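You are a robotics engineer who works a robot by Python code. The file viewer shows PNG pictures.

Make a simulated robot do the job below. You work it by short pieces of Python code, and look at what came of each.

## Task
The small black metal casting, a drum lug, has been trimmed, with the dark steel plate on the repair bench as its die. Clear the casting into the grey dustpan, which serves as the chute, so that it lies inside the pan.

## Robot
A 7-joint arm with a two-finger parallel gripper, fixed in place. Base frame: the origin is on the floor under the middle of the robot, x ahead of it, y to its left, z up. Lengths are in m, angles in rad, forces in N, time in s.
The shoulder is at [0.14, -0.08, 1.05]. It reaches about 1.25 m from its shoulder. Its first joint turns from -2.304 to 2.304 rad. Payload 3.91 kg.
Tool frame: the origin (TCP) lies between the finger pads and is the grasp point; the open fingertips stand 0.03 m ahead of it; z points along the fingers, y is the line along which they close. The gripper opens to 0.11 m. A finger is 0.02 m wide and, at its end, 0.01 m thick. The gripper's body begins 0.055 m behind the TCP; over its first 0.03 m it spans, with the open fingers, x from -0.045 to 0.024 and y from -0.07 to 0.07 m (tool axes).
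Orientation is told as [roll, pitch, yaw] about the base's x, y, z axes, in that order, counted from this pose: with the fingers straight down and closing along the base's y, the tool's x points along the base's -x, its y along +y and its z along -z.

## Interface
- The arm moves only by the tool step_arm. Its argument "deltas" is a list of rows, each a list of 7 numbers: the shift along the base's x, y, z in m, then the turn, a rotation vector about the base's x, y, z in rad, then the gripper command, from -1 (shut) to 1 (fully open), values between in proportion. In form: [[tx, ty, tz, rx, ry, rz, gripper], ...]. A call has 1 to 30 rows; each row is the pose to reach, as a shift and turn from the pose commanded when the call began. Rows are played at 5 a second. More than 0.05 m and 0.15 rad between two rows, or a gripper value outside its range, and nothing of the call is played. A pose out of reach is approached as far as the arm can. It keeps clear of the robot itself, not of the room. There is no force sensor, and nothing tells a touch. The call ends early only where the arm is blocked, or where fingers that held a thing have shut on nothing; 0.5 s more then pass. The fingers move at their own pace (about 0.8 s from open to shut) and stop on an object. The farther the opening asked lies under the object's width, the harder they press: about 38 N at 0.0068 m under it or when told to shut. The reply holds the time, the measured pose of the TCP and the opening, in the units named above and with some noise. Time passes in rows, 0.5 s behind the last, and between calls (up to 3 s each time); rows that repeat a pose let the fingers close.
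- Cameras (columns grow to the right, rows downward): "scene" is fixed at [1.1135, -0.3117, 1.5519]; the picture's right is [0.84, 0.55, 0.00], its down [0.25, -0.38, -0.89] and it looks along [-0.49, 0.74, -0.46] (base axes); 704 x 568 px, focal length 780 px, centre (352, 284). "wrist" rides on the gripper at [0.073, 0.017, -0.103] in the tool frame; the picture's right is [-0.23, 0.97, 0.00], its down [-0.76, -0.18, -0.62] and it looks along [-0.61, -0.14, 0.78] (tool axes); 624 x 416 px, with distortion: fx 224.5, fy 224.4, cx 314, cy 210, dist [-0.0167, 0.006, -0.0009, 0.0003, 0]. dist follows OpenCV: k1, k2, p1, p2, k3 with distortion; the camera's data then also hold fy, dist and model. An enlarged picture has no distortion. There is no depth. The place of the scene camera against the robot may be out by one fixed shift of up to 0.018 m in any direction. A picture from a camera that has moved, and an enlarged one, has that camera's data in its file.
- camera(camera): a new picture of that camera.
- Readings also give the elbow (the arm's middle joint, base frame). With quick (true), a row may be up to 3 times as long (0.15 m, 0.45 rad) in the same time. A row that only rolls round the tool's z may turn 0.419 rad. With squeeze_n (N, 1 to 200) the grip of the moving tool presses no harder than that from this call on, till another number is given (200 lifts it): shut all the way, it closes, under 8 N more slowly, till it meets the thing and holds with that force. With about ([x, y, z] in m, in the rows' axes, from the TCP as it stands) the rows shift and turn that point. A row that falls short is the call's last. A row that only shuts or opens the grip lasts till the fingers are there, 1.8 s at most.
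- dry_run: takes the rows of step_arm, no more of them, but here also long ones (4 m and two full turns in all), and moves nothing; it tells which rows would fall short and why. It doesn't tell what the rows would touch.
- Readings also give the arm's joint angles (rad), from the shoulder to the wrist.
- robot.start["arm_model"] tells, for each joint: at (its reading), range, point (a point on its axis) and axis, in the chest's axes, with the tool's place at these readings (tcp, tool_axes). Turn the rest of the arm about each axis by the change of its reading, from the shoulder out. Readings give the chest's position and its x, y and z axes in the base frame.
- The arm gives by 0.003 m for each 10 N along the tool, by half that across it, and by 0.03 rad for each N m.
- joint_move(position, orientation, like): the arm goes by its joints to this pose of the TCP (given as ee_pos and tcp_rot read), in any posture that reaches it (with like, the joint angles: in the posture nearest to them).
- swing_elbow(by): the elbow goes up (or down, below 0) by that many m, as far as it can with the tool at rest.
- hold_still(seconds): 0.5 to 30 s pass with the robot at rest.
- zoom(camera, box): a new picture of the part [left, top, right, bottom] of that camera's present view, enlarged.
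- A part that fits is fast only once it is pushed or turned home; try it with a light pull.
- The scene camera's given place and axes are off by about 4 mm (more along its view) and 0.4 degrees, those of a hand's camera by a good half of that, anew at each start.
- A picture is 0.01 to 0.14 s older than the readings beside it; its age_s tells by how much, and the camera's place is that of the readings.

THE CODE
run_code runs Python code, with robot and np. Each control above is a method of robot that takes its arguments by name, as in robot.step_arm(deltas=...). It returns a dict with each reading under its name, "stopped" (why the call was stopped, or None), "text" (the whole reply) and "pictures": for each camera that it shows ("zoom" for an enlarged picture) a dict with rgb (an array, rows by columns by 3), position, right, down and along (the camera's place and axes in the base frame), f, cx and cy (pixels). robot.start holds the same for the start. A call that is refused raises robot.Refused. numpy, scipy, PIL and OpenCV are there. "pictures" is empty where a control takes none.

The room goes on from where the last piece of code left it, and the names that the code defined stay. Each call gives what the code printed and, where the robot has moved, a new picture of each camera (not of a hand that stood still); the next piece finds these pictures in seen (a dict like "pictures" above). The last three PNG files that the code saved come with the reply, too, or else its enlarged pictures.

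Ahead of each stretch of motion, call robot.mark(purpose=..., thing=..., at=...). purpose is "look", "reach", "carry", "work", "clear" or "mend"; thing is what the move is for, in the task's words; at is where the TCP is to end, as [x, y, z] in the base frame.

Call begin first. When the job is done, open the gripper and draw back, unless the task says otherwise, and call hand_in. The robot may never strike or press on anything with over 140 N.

Request:
begin()

```text
The code runs in /workdir/runs/start0.
clock: 0.0
ee_pos: [0.7078, -0.0385, 1.2076]
tcp_rot: [0.002, 0.0, 0.001]
grip_width: 0.1099
joint angles: [-0.056, 0.101, 0.021, 1.906, -0.002, 1.134, 0.077]
elbow: [0.2373, -0.0719, 1.5864]
chest position: [0.1394, 0.0007, 1.0498]
chest axes: [[1.0, 0.0, -0.0001], [0.0, 1.0, 0.0], [0.0001, 0.0, 1.0]]
at 0 s; pictures: scene, wrist
```

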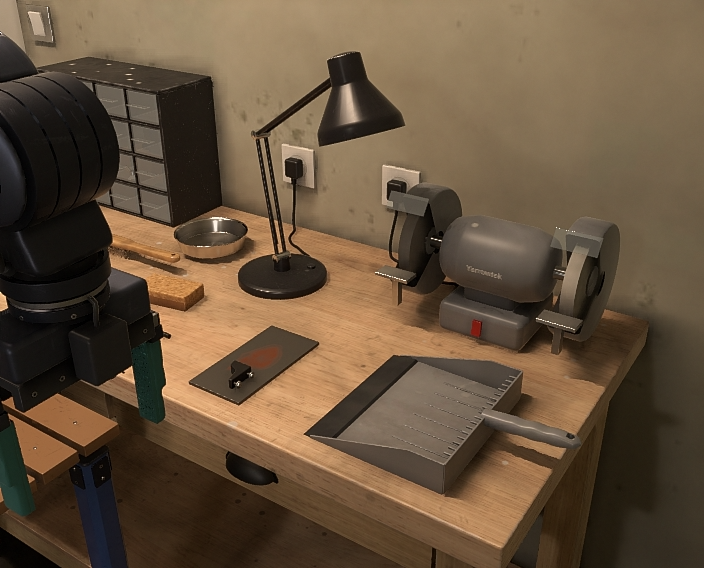

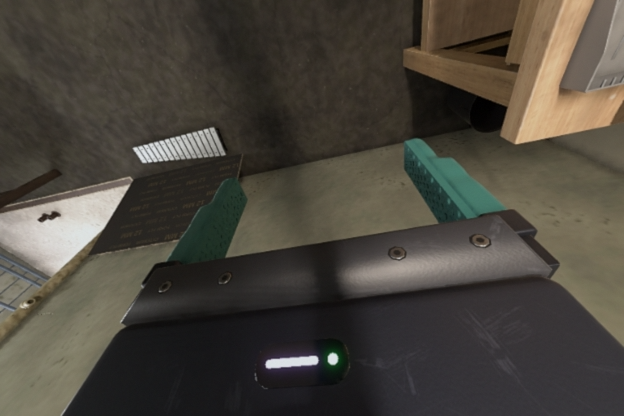

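```python
print(robot.start.keys())
print(robot.start['text'])
print(robot.start['arm_model'])
for k,p in robot.start['pictures'].items():
    print(k,{a:b for a,b in p.items() if a!='rgb'})
z1=robot.zoom(camera='scene',box=[180,310,330,420])
z2=robot.zoom(camera='scene',box=[210,345,270,400])
z3=robot.zoom(camera='scene',box=[290,330,600,520])
for z in (z1,z2,z3):
    print({a:b for a,b in z['pictures']['zoom'].items() if a!='rgb'}, z['pictures']['zoom']['rgb'].shape)
```

```text
dict_keys(['stopped', 'text', 'clock', 'ee_pos', 'tcp_rot', 'grip_width', 'joint angles', 'elbow', 'chest position', 'chest axes', 'pictures', 'arm_model'])
clock: 0.0
ee_pos: [0.7078, -0.0385, 1.2076]
tcp_rot: [0.002, 0.0, 0.001]
grip_width: 0.1099
joint angles: [-0.056, 0.101, 0.021, 1.906, -0.002, 1.134, 0.077]
elbow: [0.2373, -0.0719, 1.5864]
chest position: [0.1394, 0.0007, 1.0498]
chest axes: [[1.0, 0.0, -0.0001], [0.0, 1.0, 0.0], [0.0001, 0.0, 1.0]]
{'at': [-0.0555, 0.10053, 0.02042, 1.90607, -0.00227, 1.13516, 0.07679], 'range': [[-2.25147, 2.25147], [-1.46608, 2.05949], [-2.56563, 2.56563], [0.03491, 2.56563], [-2.86234, 2.86234], [-2.00713, 2.00713], [-3.00197, 3.00197]], 'point': [[0.0, -0.08, -0.1698], [-0.0001, -0.08, 0.0002], [0.0162, -0.0791, 0.1616], [0.0983, -0.0736, 0.5338], [0.2615, -0.0611, 0.5068], [0.5683, -0.0375, 0.3635], [0.5683, -0.0375, 0.2935]], 'axis': [[0.0001, 0.0, -1.0], [-0.0555, 0.9985, 0.0], [0.1002, 0.0056, 0.995], [-0.0758, 0.9971, 0.002], [0.9039, 0.0695, -0.422], [-0.0767, 0.9971, -0.0001], [0.0, -0.0001, -1.0]], 'slides': [False, False, False, False, False, False, False], 'tcp': [0.5683, -0.0375, 0.1585], 'tool_axes': [[-1.0, 0.0, 0.0], [0.0, 1.0, -0.0001], [0.0, -0.0001, -1.0]]}
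scene {'position': array([ 1.1135, -0.3117,  1.5519]), 'right': array([0.8369, 0.5474, 0.    ]), 'down': array([ 0.2509, -0.3836, -0.8888]), 'along': array([-0.4865,  0.7438, -0.4584]), 'f': 780.3, 'cx': 352.0, 'cy': 284.0, 'age_s': 0.088}
wrist {'position': array([ 0.6339, -0.0211,  1.3106]), 'right': array([2.273e-01, 9.738e-01, 1.000e-04]), 'down': array([ 0.7616, -0.1778,  0.6232]), 'along': array([ 0.6069, -0.1416, -0.782 ]), 'f': 224.5, 'cx': 314.0, 'cy': 210.0, 'fy': 224.4, 'dist': array([-0.0167,  0.006 , -0.0009,  0.0003,  0.    ]), 'model': 'radial', 'age_s': 0.035}
{'position': array([ 1.1135, -0.3117,  1.5519]), 'right': array([0.8369, 0.5474, 0.    ]), 'down': array([ 0.2509, -0.3836, -0.8888]), 'along': array([-0.4865,  0.7438, -0.4584]), 'f': 3662.1, 'cx': 807.3, 'cy': -96.2, 'age_s': 0.088} (568, 704, 3)
{'position': array([ 1.1135, -0.3117,  1.5519]), 'right': array([0.8369, 0.5474, 0.    ]), 'down': array([ 0.2509, -0.3836, -0.8888]), 'along': array([-0.4865,  0.7438, -0.4584]), 'f': 8058.2, 'cx': 1508.7, 'cy': -630.0, 'age_s': 0.088} (568, 704, 3)
{'position': array([ 1.1135, -0.3117,  1.5519]), 'right': array([0.8369, 0.5474, 0.    ]), 'down': array([ 0.2509, -0.3836, -0.8888]), 'along': array([-0.4865,  0.7438, -0.4584]), 'f': 1772.0, 'cx': 140.8, 'cy': -36.2, 'age_s': 0.088} (568, 704, 3)
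at 0 s; pictures: 002_zoom.png, 003_zoom.png, 004_zoom.png
```

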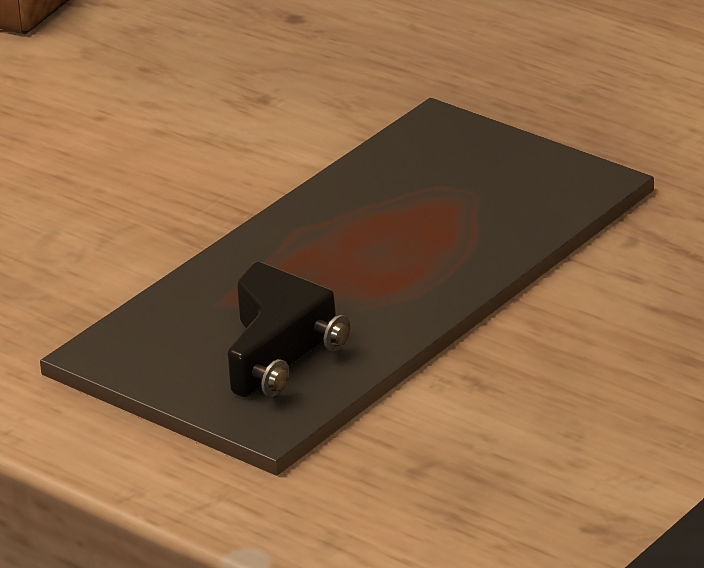

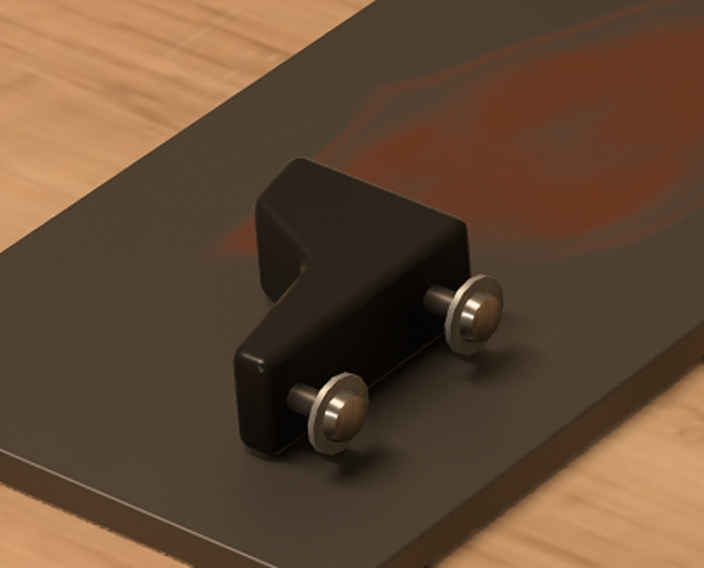

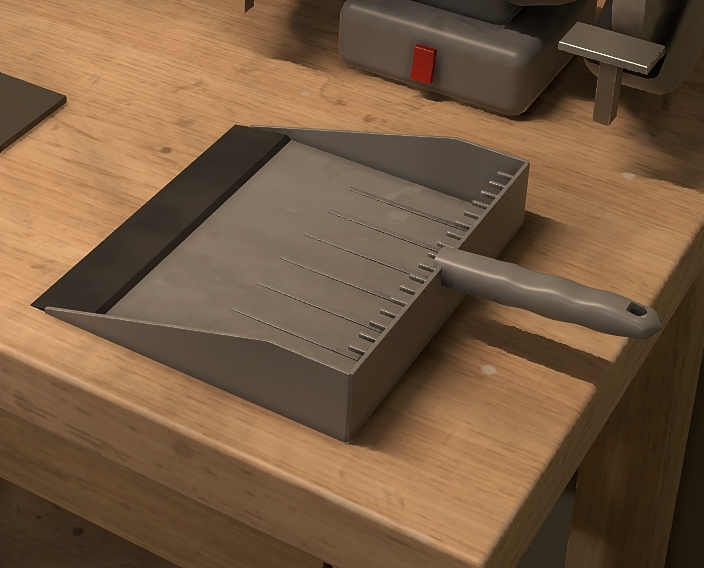

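```python
import cv2
from PIL import Image
def ray(p,u,v):
    if 'dist' in p and p.get('dist') is not None:
        K=np.array([[p['f'],0,p['cx']],[0,p.get('fy',p['f']),p['cy']],[0,0,1]])
        x,y=cv2.undistortPoints(np.array([[[u,v]]],float),K,np.array(p['dist'])).ravel()
    else:
        x=(u-p['cx'])/p['f']; y=(v-p['cy'])/p.get('fy',p['f'])
    d=np.array(p['along'])+x*np.array(p['right'])+y*np.array(p['down'])
    return np.array(p['position']),d/np.linalg.norm(d)
def onz(p,u,v,z):
    o,d=ray(p,u,v); return o+d*(z-o[2])/d[2]
def tri(*rs):
    A=np.zeros((3,3));b=np.zeros(3)
    for o,d in rs:
        M=np.eye(3)-np.outer(d,d);A+=M;b+=M@o
    X=np.linalg.solve(A,b)
    return X,[np.linalg.norm(np.cross(X-o,d)) for o,d in rs]
def proj(p,X):
    r=np.array(X)-p['position']; x=r@p['right']/(r@p['along']); y=r@p['down']/(r@p['along'])
    if p.get('dist') is not None:
        k1,k2,p1,p2,k3=p['dist']; r2=x*x+y*y; s=1+k1*r2+k2*r2*r2+k3*r2**3
        x,y=x*s+2*p1*x*y+p2*(r2+2*x*x), y*s+p1*(r2+2*y*y)+2*p2*x*y
    return np.array([p['cx']+p['f']*x,p['cy']+p.get('fy',p['f'])*y])
Z1,Z2,Z3=[z['pictures']['zoom'] for z in (z1,z2,z3)]
W0=robot.zoom(camera='wrist',box=[480,0,624,160])['pictures']['zoom']
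S4=robot.zoom(camera='scene',box=[410,430,580,568])['pictures']['zoom']
S5=robot.zoom(camera='scene',box=[0,300,240,540])['pictures']['zoom']
for p in (W0,S4,S5): print({a:b for a,b in p.items() if a!='rgb'},p['rgb'].shape)
```

```text
{'position': array([ 0.6339, -0.0211,  1.3106]), 'right': array([2.273e-01, 9.738e-01, 1.000e-04]), 'down': array([ 0.7616, -0.1778,  0.6232]), 'along': array([ 0.6069, -0.1416, -0.782 ]), 'f': 574.4, 'cx': -199.6, 'cy': 541.8, 'age_s': 0.035} (414, 624, 3)
{'position': array([ 1.1135, -0.3117,  1.5519]), 'right': array([0.8369, 0.5474, 0.    ]), 'down': array([ 0.2509, -0.3836, -0.8888]), 'along': array([-0.4865,  0.7438, -0.4584]), 'f': 3211.6, 'cx': -236.6, 'cy': -600.9, 'age_s': 0.088} (568, 704, 3)
{'position': array([ 1.1135, -0.3117,  1.5519]), 'right': array([0.8369, 0.5474, 0.    ]), 'down': array([ 0.2509, -0.3836, -0.8888]), 'along': array([-0.4865,  0.7438, -0.4584]), 'f': 1846.7, 'cx': 833.1, 'cy': -37.9, 'age_s': 0.088} (568, 704, 3)
at 0 s; pictures: 005_zoom.png, 006_zoom.png, 007_zoom.png
```

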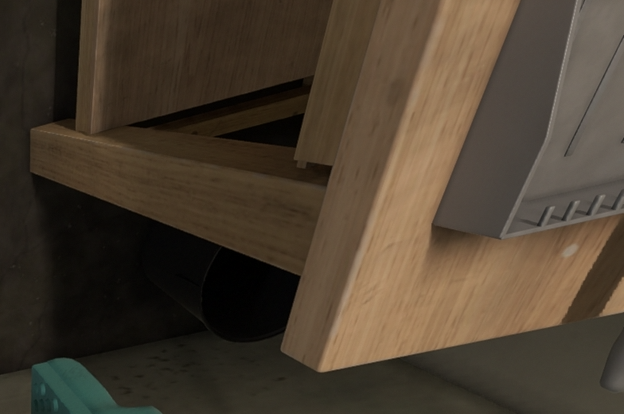

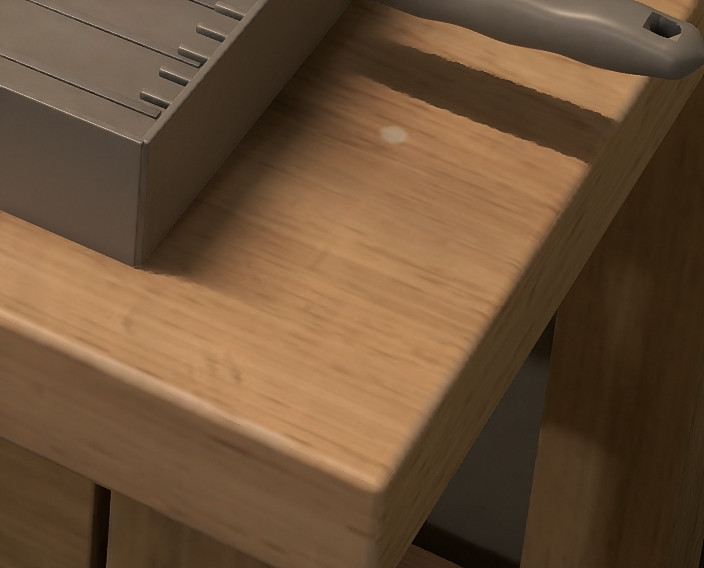

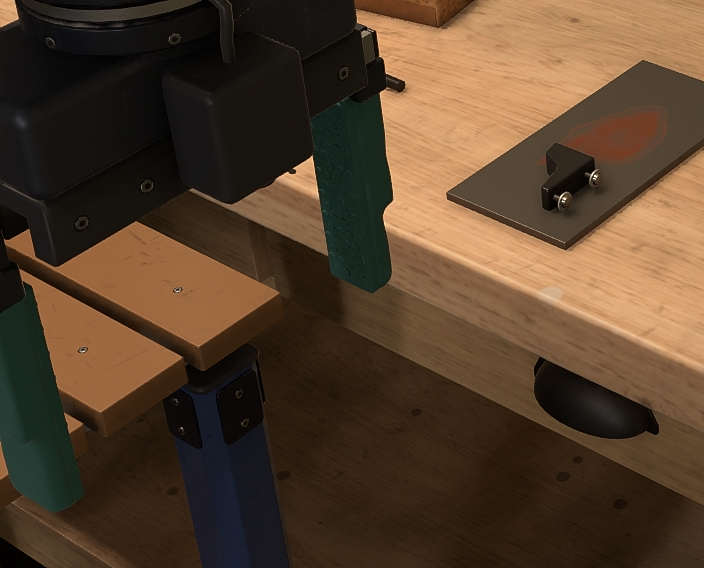

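```python
np.set_printoptions(precision=4,suppress=True)
for n,a,b in [('spot',(570,251),(393,134)),('pan bot',(433,224),(137,267)),('pan top',(501,238),(144,142)),('corner',(326,371),(378,487))]:
    print(n,tri(ray(W0,*a),ray(S4,*b)))
S0=robot.start['pictures']['scene']
tcp=np.array(robot.start['ee_pos'])
for sy in (1,-1):
  for dx in (-.01,.01):
    for dy in (.055,.065):
        print(sy,dx,dy,proj(S5,tcp+[dx,sy*dy,-.03]))
```

```text
spot (array([0.8417, 0.4727, 0.875 ]), [np.float64(0.002385061511465154), np.float64(0.002385061511465239)])
pan bot (array([0.8016, 0.3736, 0.875 ]), [np.float64(0.0023740688880606216), np.float64(0.002374068888060838)])
pan top (array([0.801 , 0.3733, 0.923 ]), [np.float64(0.0021777665574106864), np.float64(0.0021777665574107302)])
corner (array([0.8975, 0.3357, 0.8738]), [np.float64(0.004251453691296984), np.float64(0.0042514536912969456)])
1 -0.01 0.055 [330.3043 268.3666]
1 -0.01 0.065 [352.449  253.3963]
1 0.01 0.055 [373.0826 288.5025]
1 0.01 0.065 [395.0605 273.0524]
-1 -0.01 0.055 [ 46.158  460.4552]
-1 -0.01 0.065 [ 15.9654 480.866 ]
-1 0.01 0.055 [ 90.3331 487.2716]
-1 0.01 0.065 [ 60.2076 508.4495]
at 0 s; pictures: none, as the robot has not moved
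```

```python
zb=0.875
def height(p,bot,top,z0):
    B=onz(p,*bot,z0); X,e=tri(ray(p,*top),(B,np.array([0,0,1.]))); return B,X[2],e
print(height(Z1,(278,475),(277,461),zb),height(Z1,(41,374),(41,361),zb))
zp=zb+0.005
for uv in [(41,361),(277,461),(654,177),(431,98)]: print('plate',onz(Z1,*uv,zp))
print(height(Z2,(272,459),(268,364),zp), height(Z2,(241,446),(235,351),zp))
zt=zp+0.017
for uv in [(235,351),(268,366),(468,222),(298,155),(256,198),(303,268)]: print('lug',onz(Z2,*uv,zt))
for uv in [(345,415),(483,317),(297,397),(432,297)]: print('screw',onz(Z2,*uv,zp+0.0085))
for uv in [(31,306),(236,125),(347,441),(523,224),(108,312),(290,141)]: print('pan',onz(Z3,*uv,zb))
for uv in [(351,374),(529,161),(270,342),(456,138)]: print('pantop',onz(Z3,*uv,0.923))
print('lamp base',onz(S0,282,278,zb+.01))
print('grinder',onz(S0,440,325,zb),onz(S0,520,352,zb))
```

```text
(array([0.4691, 0.3741, 0.875 ]), np.float64(0.8802871768898051), [np.float64(2.0518594067959846e-05), np.float64(2.0518594067986338e-05)]) (array([0.3693, 0.374 , 0.875 ]), np.float64(0.8799691563161965), [np.float64(0.00023474595524470012), np.float64(0.00023474595524464043)])
plate [0.3697 0.3744 0.88  ]
plate [0.4689 0.3744 0.88  ]
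plate [0.4696 0.5748 0.88  ]
plate [0.3703 0.5751 0.88  ]
(array([0.4387, 0.3944, 0.88  ]), np.float64(0.8963820335583109), [np.float64(0.00028744035091208593), np.float64(0.0002874403509120883)]) (array([0.4328, 0.3944, 0.88  ]), np.float64(0.8964389121086336), [np.float64(0.00016063662712926329), np.float64(0.00016063662712907518)])
lug [0.4336 0.394  0.897 ]
lug [0.4401 0.3937 0.897 ]
lug [0.44   0.4383 0.897 ]
lug [0.4072 0.4384 0.897 ]
lug [0.4096 0.4261 0.897 ]
lug [0.4277 0.4157 0.897 ]
screw [0.4488 0.3995 0.8885]
screw [0.4493 0.4297 0.8885]
screw [0.44   0.3992 0.8885]
screw [0.4397 0.4297 0.8885]
pan [0.5872 0.3714 0.875 ]
pan [0.5879 0.6151 0.875 ]
pan [0.8016 0.3714 0.875 ]
pan [0.8041 0.6142 0.875 ]
pan [0.6295 0.3922 0.875 ]
pan [0.63   0.6178 0.875 ]
pantop [0.8018 0.37   0.923 ]
pantop [0.8029 0.6148 0.923 ]
pantop [0.7526 0.3694 0.923 ]
pantop [0.7529 0.6141 0.923 ]
lamp base [0.2813 0.7186 0.885 ]
grinder [0.6057 0.7408 0.875 ] [0.7542 0.7345 0.875 ]
at 0 s; pictures: none, as the robot has not moved
```

```python
L1=robot.zoom(camera='scene',box=[220,30,430,310])['pictures']['zoom']
L2=robot.zoom(camera='scene',box=[230,220,340,310])['pictures']['zoom']
L3=robot.zoom(camera='scene',box=[240,40,410,170])['pictures']['zoom']
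```

```text
at 0 s; pictures: 008_zoom.png, 009_zoom.png, 010_zoom.png
```

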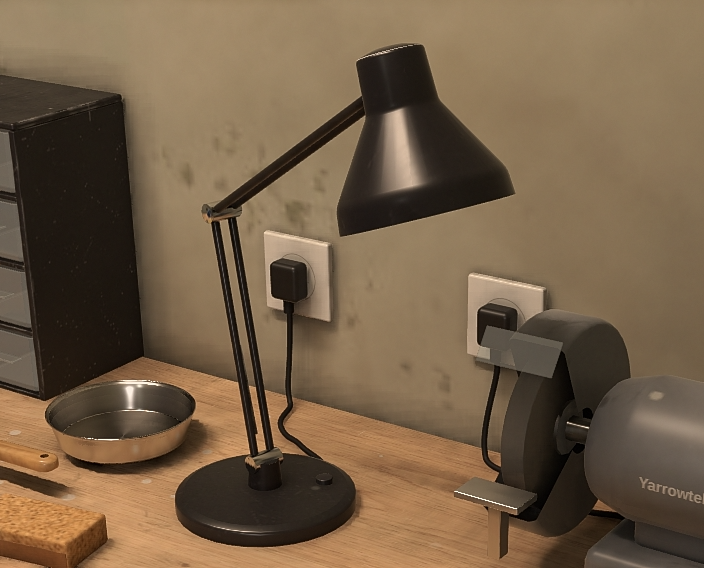

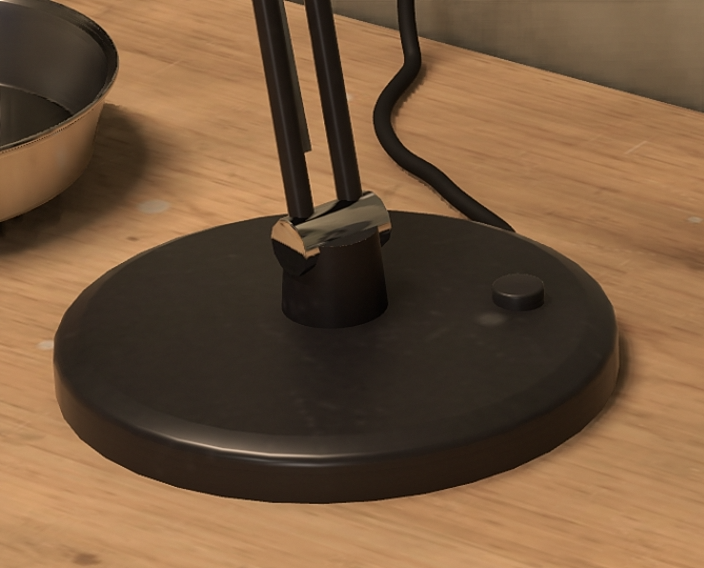

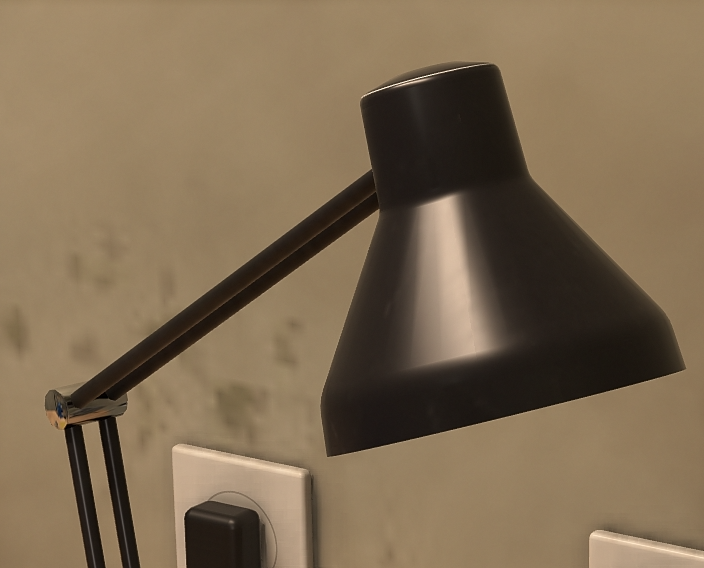

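```python
B,h,e=height(L2,(334,305),(331,232),zb+0.022);print(B,h,e)
a=onz(L2,300,216,h+0.008);b=onz(L2,349,199,h+0.008);print(a,b)
n=(b-a);n/=np.linalg.norm(n);print(n)
def onplane(p,u,v,P,n):
    o,d=ray(p,u,v);return o+d*((P-o)@n)/(d@n)
for uv in [(86,406),(440,150),(506,413),(430,70)]: print(onplane(L3,*uv,B,n))
cur=np.array(robot.start['ee_pos'])
for T in ([0.433,0.416,1.0],[0.433,0.416,0.912],[0.70,0.49,0.915]):
    print(robot.dry_run(deltas=[list(np.array(T)-cur)+[0,0,0,0.4]])['text'])
```

```text
[0.2714 0.7326 0.897 ] 0.9213523931990404 [np.float64(5.00213718399429e-05), np.float64(5.0021371839784604e-05)]
[0.2676 0.7232 0.9294] [0.2725 0.7407 0.9294]
[0.2672 0.9636 0.    ]
[0.2262 0.7451 1.1478]
[0.453  0.6823 1.2955]
[0.4885 0.6724 1.2054]
[0.4478 0.6837 1.3232]
every row is in reach
every row is in reach
every row is in reach
at 0 s; pictures: scene, wrist
```

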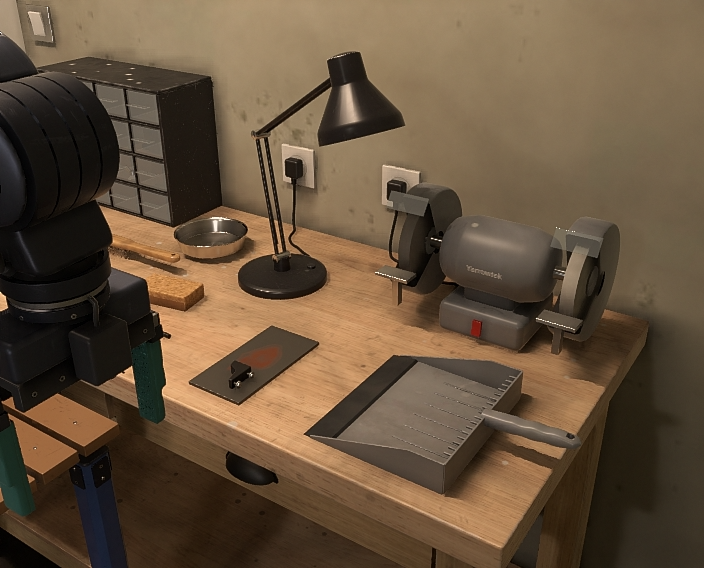

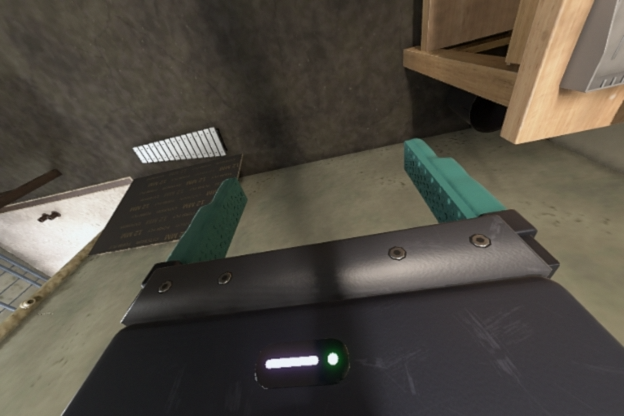

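```python
def g(w): return float(np.clip(w/0.11*2-1,-1,1))
def bez(P,n):
    P=np.array(P,float); t=np.linspace(0,1,400)[:,None]
    from math import comb
    k=len(P)-1
    C=sum(comb(k,i)*t**i*(1-t)**(k-i)*P[i] for i in range(k+1))
    L=np.r_[0,np.cumsum(np.linalg.norm(np.diff(C,axis=0),axis=1))]
    s=(1-np.cos(np.pi*np.arange(1,n+1)/n))/2*L[-1]
    return np.stack([np.interp(s,L,C[:,j]) for j in range(3)],1)
cmd=np.array([0.7078,-0.038,1.208])
T=np.array([0.433,0.416,0.965])
pts=bez([cmd,[0.55,0.23,1.15],[0.433,0.416,1.09],T],22)
print(np.linalg.norm(np.diff(np.vstack([cmd,pts]),axis=0),axis=1).max())
ws=np.interp(np.arange(22),[0,8,16,21],[0.11,0.11,0.075,0.075])
rows=[list(p-cmd)+[0,0,0,g(w)] for p,w in zip(pts,ws)]
d=robot.dry_run(deltas=rows)['text'];print(d)
if 'every row' in d:
    robot.mark(purpose='reach',thing='black metal casting (drum lug)',at=[0.433,0.416,0.913])
    r=robot.step_arm(deltas=rows);cmd=T.copy();print(r['text'],r['stopped'])
    Wa=robot.zoom(camera='wrist',box=[240,70,420,190])['pictures']['zoom']
    Sa=robot.zoom(camera='scene',box=[170,290,330,420])['pictures']['zoom']
```

```text
0.04384853185505487
every row is in reach
clock: 4.9
ee_pos: [0.4331, 0.4168, 0.9655]
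tcp_rot: [0.004, -0.002, -0.004]
grip_width: 0.0749
joint angles: [-0.719, 0.391, 0.374, 2.117, -0.227, 0.667, 1.248]
elbow: [0.3126, 0.0954, 1.5332]
joints allow a turn about the tool's z of: [2.967, -5.061]
chest position: [0.1394, 0.0007, 1.0498]
chest axes: [[1.0, 0.0, 0.0], [0.0, 1.0, 0.0], [0.0, 0.0, 1.0]] None
at 5 s; pictures: scene, wrist, 017_zoom.png, 018_zoom.png
```

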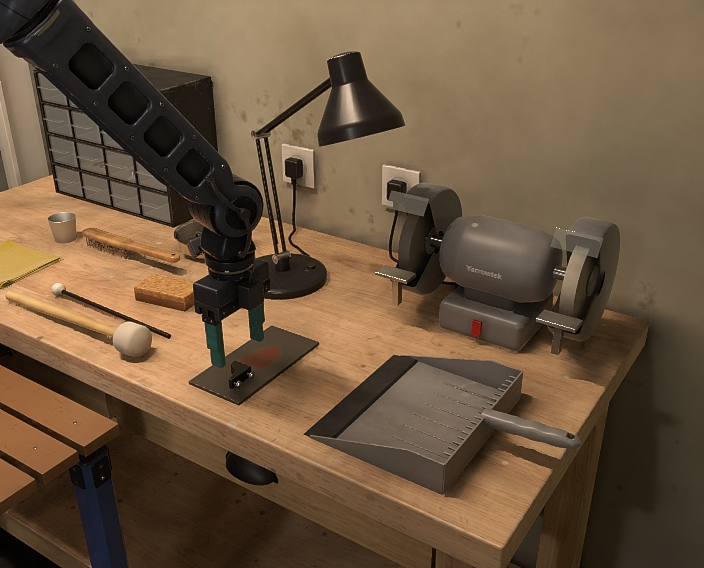

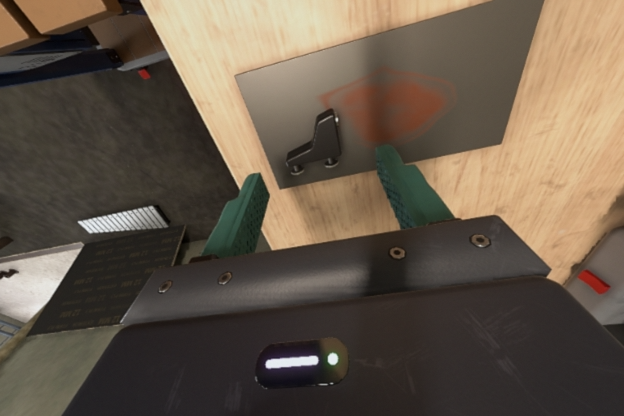

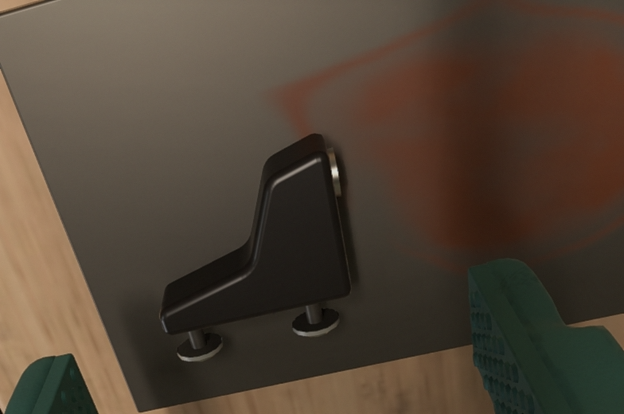

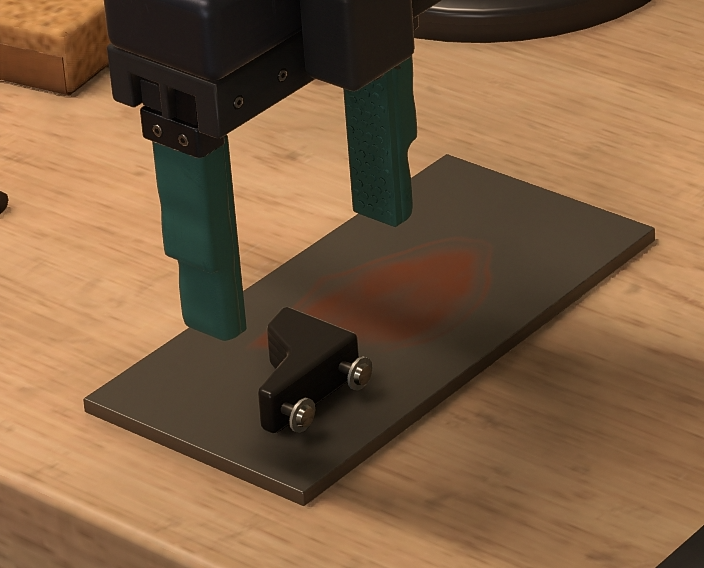

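```python
Wf=seen['wrist']
for n,a,b in [('near-left',(235,75),(41,361)),('near-right',(280,189),(277,461)),('far-right',(501,144),(654,177))]:
    print(n,tri(ray(Wf,*a),ray(Z1,*b)), onz(Wf,*a,0.88))
print('nr zoom',tri(ray(Wa,139,411),ray(Z1,277,461)),onz(Wa,139,411,.88))
for n,a,b in [('toe in',(162,319),(235,351)),('toe out',(168,335),(268,366)),('heel',(351,294),(468,222)),('head',(326,152),(298,155)),('head2',(270,181),(256,198))]:
    print(n,tri(ray(Wa,*a),ray(Z2,*b)), onz(Wa,*a,0.8965))
print('boss',onz(Wa,333,150,.888),onz(Wa,341,194,.888))
tcp=np.array(r['ee_pos'])
for sy in (1,-1):
  for dx in (-.01,.01):
    for dy in (.0375,.0475):
        X=tcp+[dx,sy*dy,-.03]
        print(sy,dx,dy,proj(Sa,X),proj(Wa,X))
```

```text
near-left (array([0.3706, 0.3724, 0.8815]), [np.float64(0.0008745847822662656), np.float64(0.0008745847822662222)]) [0.37   0.3713 0.88  ]
near-right (array([0.4703, 0.3722, 0.8817]), [np.float64(0.00042779653685414364), np.float64(0.0004277965368540439)]) [0.4711 0.3714 0.88  ]
far-right (array([0.4708, 0.5731, 0.8812]), [np.float64(5.646730024864419e-05), np.float64(5.646730024876428e-05)]) [0.4715 0.5739 0.88  ]
nr zoom (array([0.4704, 0.372 , 0.8819]), [np.float64(0.0005572853042240041), np.float64(0.0005572853042239627)]) [0.4712 0.3709 0.88  ]
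toe in (array([0.4361, 0.3912, 0.8995]), [np.float64(0.00018491054216080122), np.float64(0.00018491054216098073)]) [0.4373 0.3904 0.8965]
toe out (array([0.4413, 0.3915, 0.8985]), [np.float64(0.0007015661592007414), np.float64(0.000701566159200724)]) [0.4417 0.3905 0.8965]
heel (array([0.4411, 0.4364, 0.8982]), [np.float64(0.00048613471220914473), np.float64(0.00048613471220918864)]) [0.4415 0.4361 0.8965]
head (array([0.4083, 0.4363, 0.8983]), [np.float64(0.0005855684601250167), np.float64(0.0005855684601247913)]) [0.4084 0.4359 0.8965]
head2 (array([0.4112, 0.4236, 0.8987]), [np.float64(0.0005701042049732584), np.float64(0.0005701042049731602)]) [0.4115 0.4231 0.8965]
boss [0.4108 0.4377 0.888 ] [0.4207 0.4379 0.888 ]
1 -0.01 0.0375 [342.9613 205.6272] [456.8677 272.6871]
1 -0.01 0.0475 [361.3988 193.2471] [513.4166 260.2919]
1 0.01 0.0375 [387.6287 222.0581] [464.2664 367.039 ]
1 0.01 0.0475 [405.9372 209.4733] [516.2831 356.5416]
-1 -0.01 0.0375 [196.9601 303.6622] [ 66.7637 358.1956]
-1 -0.01 0.0475 [176.3992 317.4682] [ 18.8822 368.691 ]
-1 0.01 0.0375 [242.5815 321.7592] [103.0705 439.9314]
-1 0.01 0.0475 [222.1455 335.8063] [ 58.4514 448.9359]
at 5 s; pictures: none, as the robot has not moved
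```

```python
cmd=np.array([0.4331,0.4165,0.9653])
T=np.array([0.4335,0.414,0.9148])
pts=bez([cmd,T],6)
rows=[list(p-cmd)+[0,0,0,g(0.075)] for p in pts]+[list(T-cmd)+[0,0,0,-1]]
robot.mark(purpose='reach',thing='black metal casting (drum lug)',at=T.tolist())
r=robot.step_arm(deltas=rows,squeeze_n=30);cmd=T.copy();print(r['text'],r['stopped'])
Wb=robot.zoom(camera='wrist',box=[240,100,420,220])['pictures']['zoom']
rr=robot.zoom(camera='scene',box=[180,310,310,420]);Sb=rr['pictures']['zoom'];print(rr['text'])
```

```text
clock: 7.7
ee_pos: [0.4343, 0.4171, 0.9312]
tcp_rot: [0.064, 0.005, 0.0]
grip_width: 0.0369
joint angles: [-0.707, 0.433, 0.372, 2.152, -0.227, 0.545, 1.236]
elbow: [0.3279, 0.1012, 1.5242]
joints allow a turn about the tool's z of: [2.967, -5.061]
chest position: [0.1393, 0.0007, 1.0498]
chest axes: [[1.0, 0.0, 0.0], [0.0, 1.0, 0.0], [0.0, 0.0, 1.0]]
stopped in row 7: the arm was blocked; the commanded pose is now the measured one stopped in row 7: the arm was blocked; the commanded pose is now the measured one
5.16 times; it has an f, cx and cy of its own
at 8 s; pictures: scene, wrist, 021_zoom.png, 022_zoom.png
```

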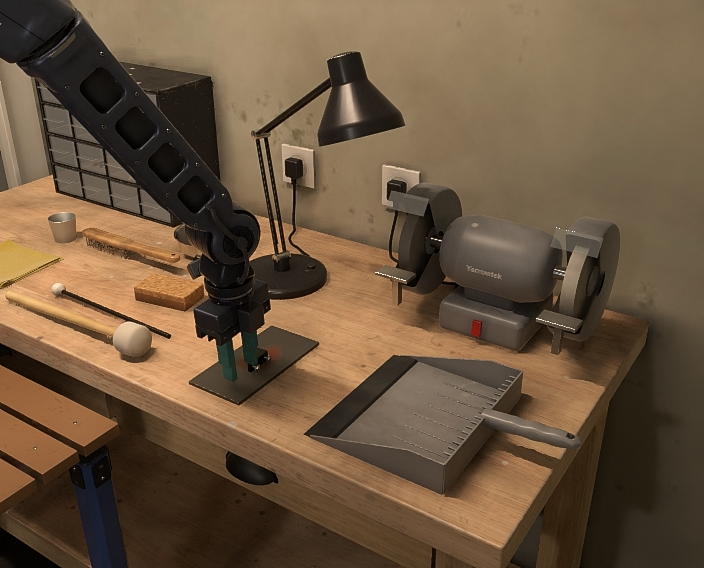

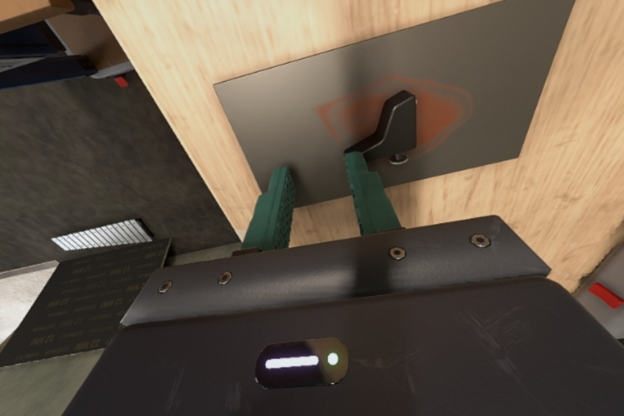

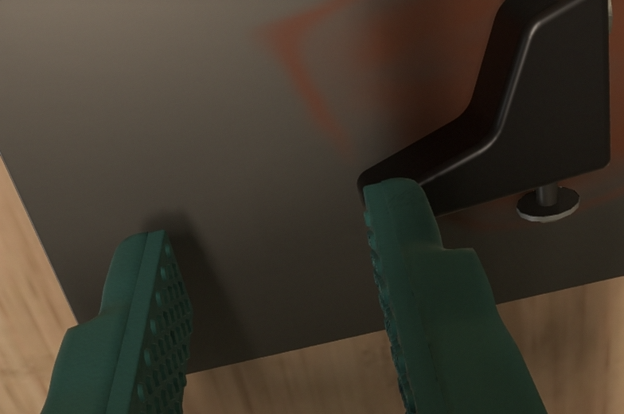

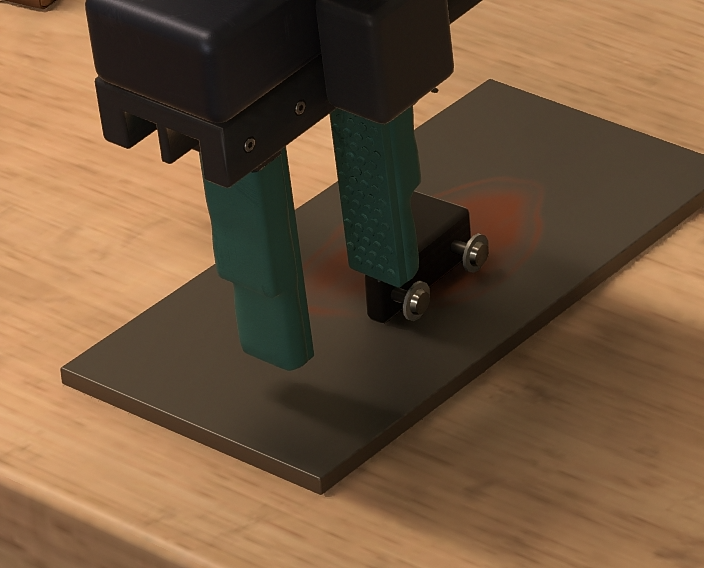

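```python
Wc=robot.zoom(camera='wrist',box=[310,70,460,180])['pictures']['zoom']
Sc=robot.zoom(camera='scene',box=[180,310,330,420])['pictures']['zoom']
print('heel',tri(ray(Wb,609,164),ray(Sb,469,209)),onz(Wb,609,164,.8982))
print('screws',onz(Sb,419,301,.8885),onz(Sb,478,254,.8885))
print('plate',onz(Sb,61,369,.88),onz(Sb,322,479,.88),onz(Sb,490,79,.88))
Wf=seen['wrist']
for uv in [(214,84),(519,157)]: print(onz(Wf,*uv,.8817))
print(Wc['position'],Wb['position'])
```

```text
heel (array([0.4332, 0.487 , 0.8979]), [np.float64(0.00031140392002086773), np.float64(0.0003114039200208009)]) [0.4332 0.4872 0.8982]
screws [0.4431 0.4498 0.8885] [0.4417 0.4795 0.8885]
plate [0.3697 0.3742 0.88  ] [0.4692 0.3744 0.88  ] [0.37   0.5752 0.88  ]
[0.3702 0.373  0.8817]
[0.4707 0.5755 0.8817]
[0.361  0.4266 1.0352] [0.361  0.4266 1.0352]
at 8 s; pictures: 024_zoom.png, 025_zoom.png
```

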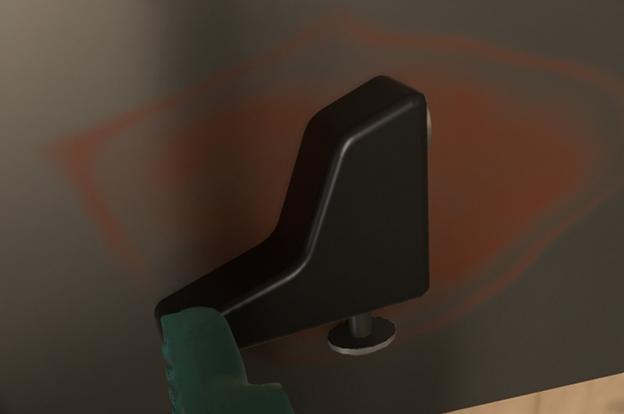

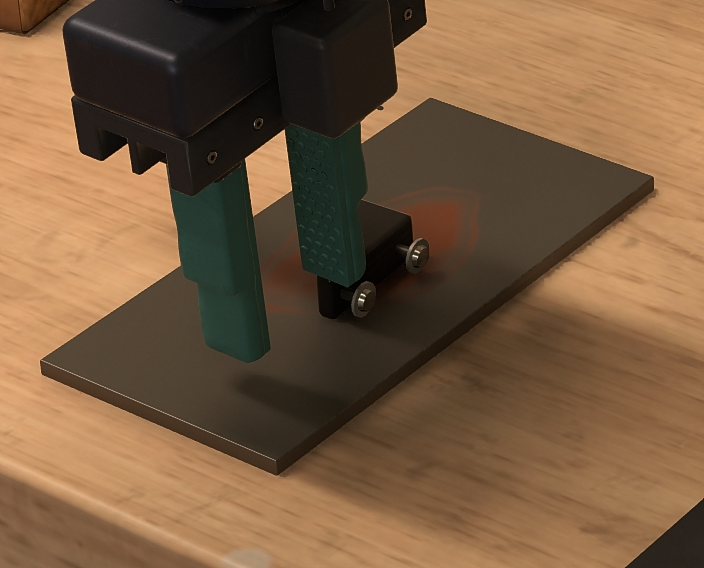

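```python
P={n:onz(Wc,*uv,.8982) for n,uv in dict(heel=(428,292),head=(423,94),head2=(343,143),knee=(305,262)).items()}
print(P)
e=P['heel']-P['head'];yaw=float(np.arctan2(e[1],e[0]));print('yaw',yaw)
ex=np.array([np.cos(yaw),np.sin(yaw),0]);ey=np.array([-ex[1],ex[0],0])
G=P['heel']-0.0078*ex-0.0228*ey;print(G)
from scipy.spatial.transform import Rotation as R
cmd=np.array(r['ee_pos']);R0=R.from_euler('xyz',r['tcp_rot'])
rv=(R.from_euler('z',yaw)*R0.inv()).as_rotvec()
T=np.array([G[0],G[1],0.947])
n=9
pts=bez([cmd,cmd+[0,0,0.035],[G[0],G[1]-0.01,0.962],T],n)
print(pts)
fr=np.interp(np.arange(n),[0,1,n-2,n-1],[0,0.05,1,1])
ws=np.interp(np.arange(n),[0,1,5,n-1],[0.037,0.037,0.078,0.078])
rows=[list(p-cmd)+list(rv*f)+[g(w)] for p,f,w in zip(pts,fr,ws)]
if abs(yaw)<0.2:
    robot.mark(purpose='mend',thing='black metal casting (drum lug)',at=T.tolist())
    r=robot.step_arm(deltas=rows);cmd=T.copy();print(r['text'],r['stopped'])
    Wd=robot.zoom(camera='wrist',box=[240,80,420,200])['pictures']['zoom']
    Sd=robot.zoom(camera='scene',box=[180,310,330,420])['pictures']['zoom']
```

```text
{'heel': array([0.4333, 0.4872, 0.8982]), 'head': array([0.4005, 0.4849, 0.8982]), 'head2': array([0.4046, 0.4727, 0.8982]), 'knee': array([0.4224, 0.4661, 0.8982])}
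yaw 0.07127955111450963
[0.4271 0.4639 0.8982]
[[0.4343 0.4171 0.9332]
 [0.4342 0.4178 0.9391]
 [0.4336 0.4209 0.9475]
 [0.4322 0.4285 0.9551]
 [0.4302 0.4396 0.9581]
 [0.4285 0.4504 0.9565]
 [0.4275 0.4583 0.9526]
 [0.4272 0.4627 0.9486]
 [0.4271 0.4639 0.947 ]]
clock: 10.0
ee_pos: [0.4274, 0.4646, 0.9472]
tcp_rot: [-0.009, -0.007, 0.067]
grip_width: 0.0781
joint angles: [-0.791, 0.471, 0.361, 2.032, -0.272, 0.688, 1.26]
elbow: [0.3304, 0.1301, 1.5142]
joints allow a turn about the tool's z of: [2.967, -5.061]
chest position: [0.1394, 0.0007, 1.0498]
chest axes: [[1.0, 0.0, -0.0001], [0.0, 1.0, 0.0], [0.0001, 0.0, 1.0]] None
at 10 s; pictures: scene, wrist, 027_zoom.png, 028_zoom.png
```

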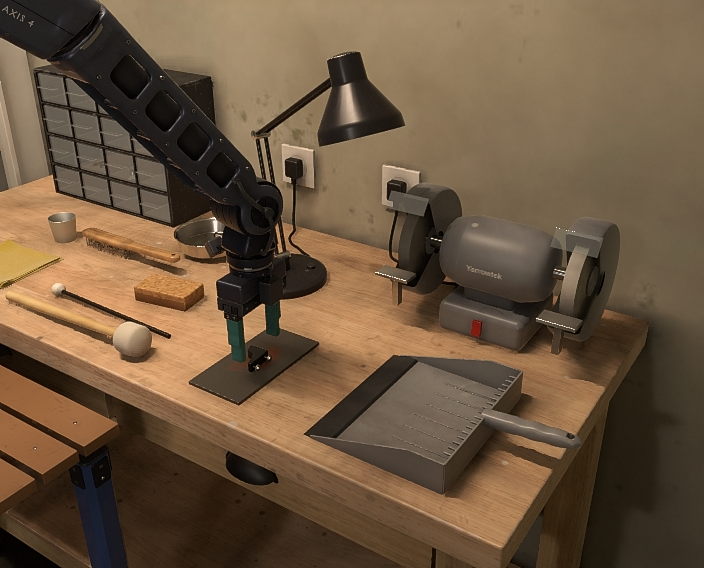

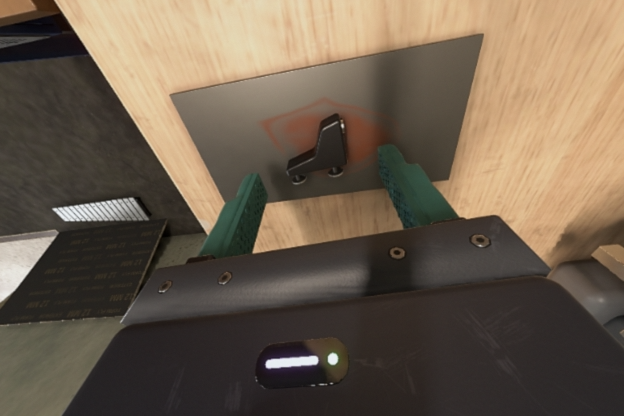

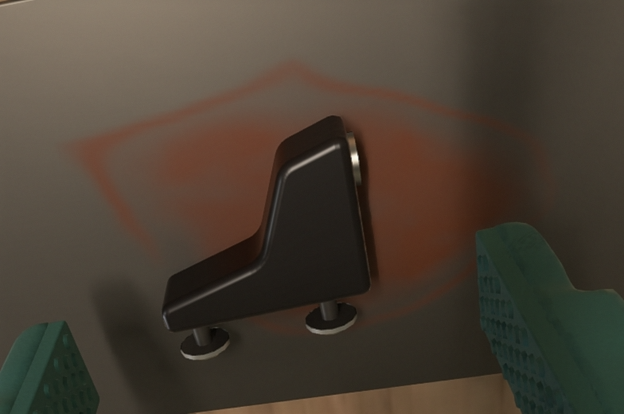

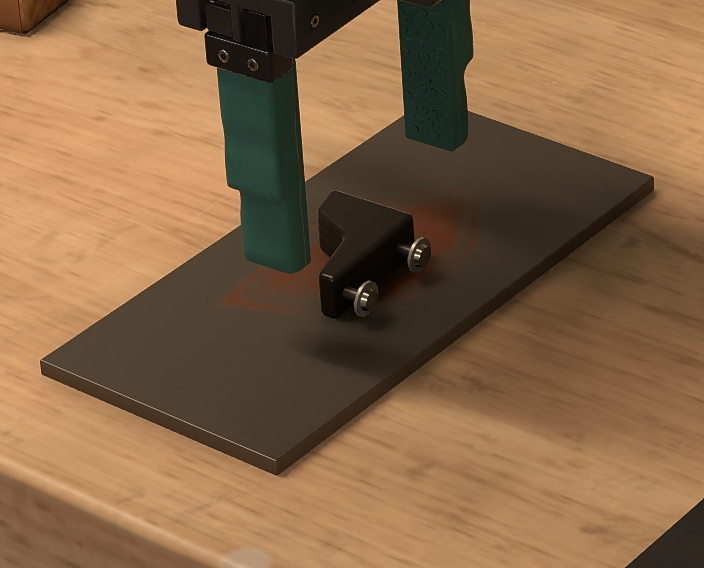

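```python
P={n:onz(Wd,*uv,.8982) for n,uv in dict(heel=(370,288),head=(342,137),toe=(170,332)).items()};print(P)
G=P['heel']-0.0078*ex-0.0232*ey;print(G)
T=np.array([G[0],G[1],0.9148])
pts=bez([cmd,T],5)
rows=[list(p-cmd)+list(np.array([0.007,0.005,0])*(i+1)/5)+[g(0.078)] for i,p in enumerate(pts)]
robot.mark(purpose='reach',thing='black metal casting (drum lug)',at=T.tolist())
r=robot.step_arm(deltas=rows);cmd=T.copy();print(r['text'],r['stopped'])
W=r['pictures'].get('wrist') or robot.camera(camera='wrist')['pictures']['wrist']
vals=[]
for X in (P['heel']-0.008*ex-0.008*ey,P['heel']-0.024*ex-0.006*ey,P['heel']-0.004*ex-0.03*ey):
    u,v=np.round(proj(W,X)).astype(int);vals.append(W['rgb'][v-1:v+2,u-1:u+2].mean())
print(vals)
if r['stopped'] is None and abs(r['ee_pos'][2]-T[2])<0.003 and max(vals)<70:
    r=robot.step_arm(deltas=[[0,0,0,0,0,0,-1]],squeeze_n=30);print(r['text'],r['stopped'])
We=robot.zoom(camera='wrist',box=[240,90,420,210])['pictures']['zoom']
Se=robot.zoom(camera='scene',box=[180,310,330,420])['pictures']['zoom']
```

```text
{'heel': array([0.4311, 0.4871, 0.8982]), 'head': array([0.3989, 0.484 , 0.8982]), 'toe': array([0.4349, 0.4423, 0.8982])}
[0.4249 0.4634 0.8982]
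clock: 11.4
ee_pos: [0.4263, 0.4655, 0.9154]
tcp_rot: [-0.001, -0.002, 0.067]
grip_width: 0.078
joint angles: [-0.806, 0.513, 0.344, 2.046, -0.29, 0.627, 1.276]
elbow: [0.3404, 0.1473, 1.4982]
joints allow a turn about the tool's z of: [2.967, -5.061]
chest position: [0.1393, 0.0006, 1.0498]
chest axes: [[1.0, 0.0, 0.0], [0.0, 1.0, 0.0001], [0.0, -0.0001, 1.0]] None
[np.float64(24.074074074074073), np.float64(33.44444444444444), np.float64(24.185185185185187)]
clock: 13.0
ee_pos: [0.4258, 0.4653, 0.9156]
tcp_rot: [0.0, 0.0, 0.07]
grip_width: 0.0449
joint angles: [-0.805, 0.513, 0.346, 2.046, -0.288, 0.627, 1.272]
elbow: [0.3404, 0.1473, 1.4982]
joints allow a turn about the tool's z of: [2.967, -5.061]
chest position: [0.1393, 0.0007, 1.0498]
chest axes: [[1.0, 0.0, 0.0], [0.0, 1.0, 0.0], [0.0, 0.0, 1.0]] None
at 13 s; pictures: scene, wrist, 033_zoom.png, 034_zoom.png
```

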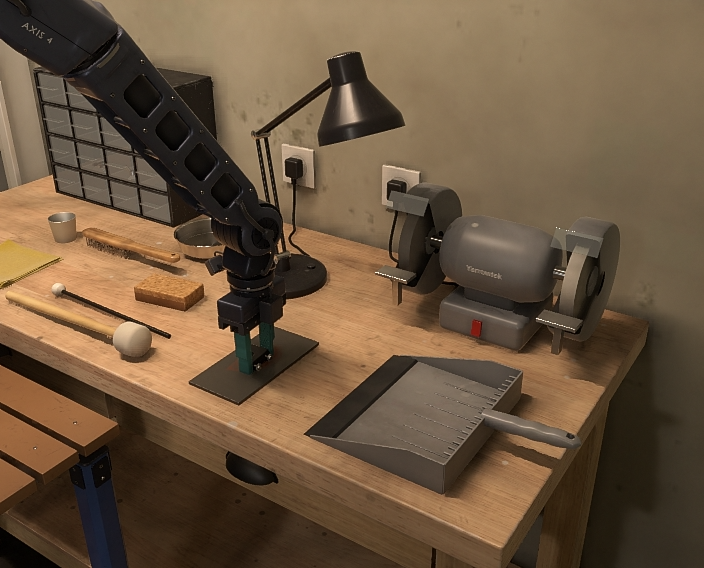

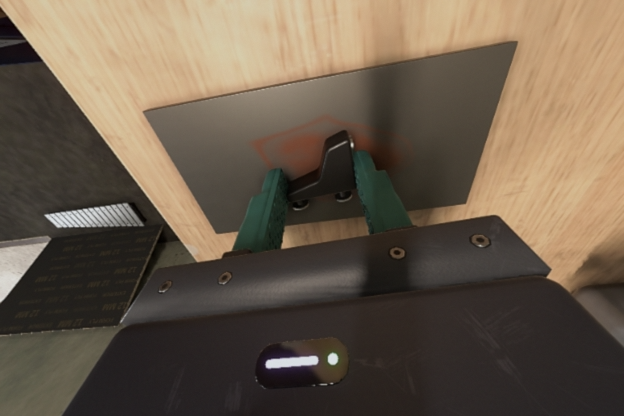

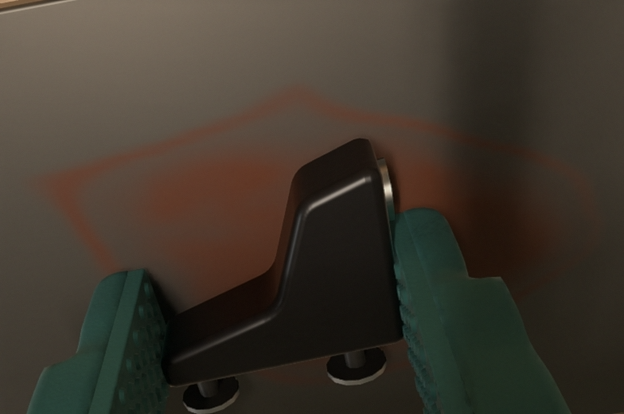

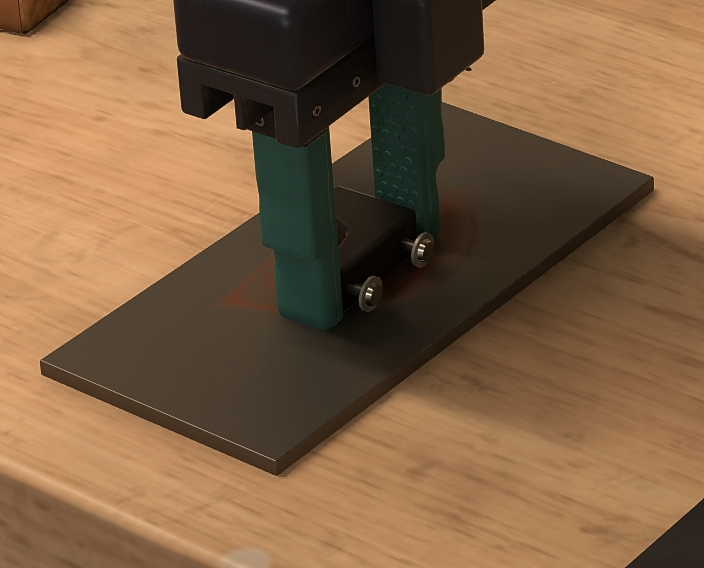

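```python
cmd=np.array([0.426,0.4654,0.9155])
T=np.array([0.725,0.49,0.932])
n=16
pts=bez([cmd,cmd+[0,0,0.075],[0.575,0.465,0.965],T+[0,0,0.05],T],n)
print(pts)
rows=[list(p-cmd)+[0,0,0,-1] for p in pts]
robot.mark(purpose='carry',thing='black metal casting (drum lug) into the grey dustpan',at=[0.725,0.49,0.913])
r=robot.step_arm(deltas=rows);cmd=T.copy();print(r['text'],r['stopped'])
Wg=robot.zoom(camera='wrist',box=[170,40,470,240])['pictures']['zoom']
Sg=robot.zoom(camera='scene',box=[370,365,500,470])['pictures']['zoom']
```

```text
[[0.4261 0.4654 0.9188]
 [0.4279 0.4654 0.9282]
 [0.4357 0.4655 0.9416]
 [0.4529 0.4659 0.9537]
 [0.4771 0.4667 0.9619]
 [0.5059 0.4682 0.9669]
 [0.5376 0.4701 0.9695]
 [0.5705 0.4725 0.9705]
 [0.6035 0.4754 0.97  ]
 [0.6351 0.4785 0.9682]
 [0.664  0.4818 0.9651]
 [0.689  0.4849 0.9603]
 [0.7087 0.4875 0.9534]
 [0.7209 0.4894 0.944 ]
 [0.7247 0.49   0.9352]
 [0.725  0.49   0.932 ]]
clock: 16.7
ee_pos: [0.7244, 0.489, 0.9307]
tcp_rot: [0.0, 0.0, 0.07]
grip_width: 0.0449
joint angles: [-0.557, 0.771, 0.328, 1.506, -0.29, 0.911, 0.908]
elbow: [0.4779, 0.1472, 1.4077]
joints allow a turn about the tool's z of: [2.967, -4.363]
chest position: [0.1394, 0.0007, 1.0498]
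chest axes: [[1.0, 0.0, -0.0001], [0.0, 1.0, 0.0], [0.0001, 0.0, 1.0]] None
at 17 s; pictures: scene, wrist, 037_zoom.png, 038_zoom.png
```

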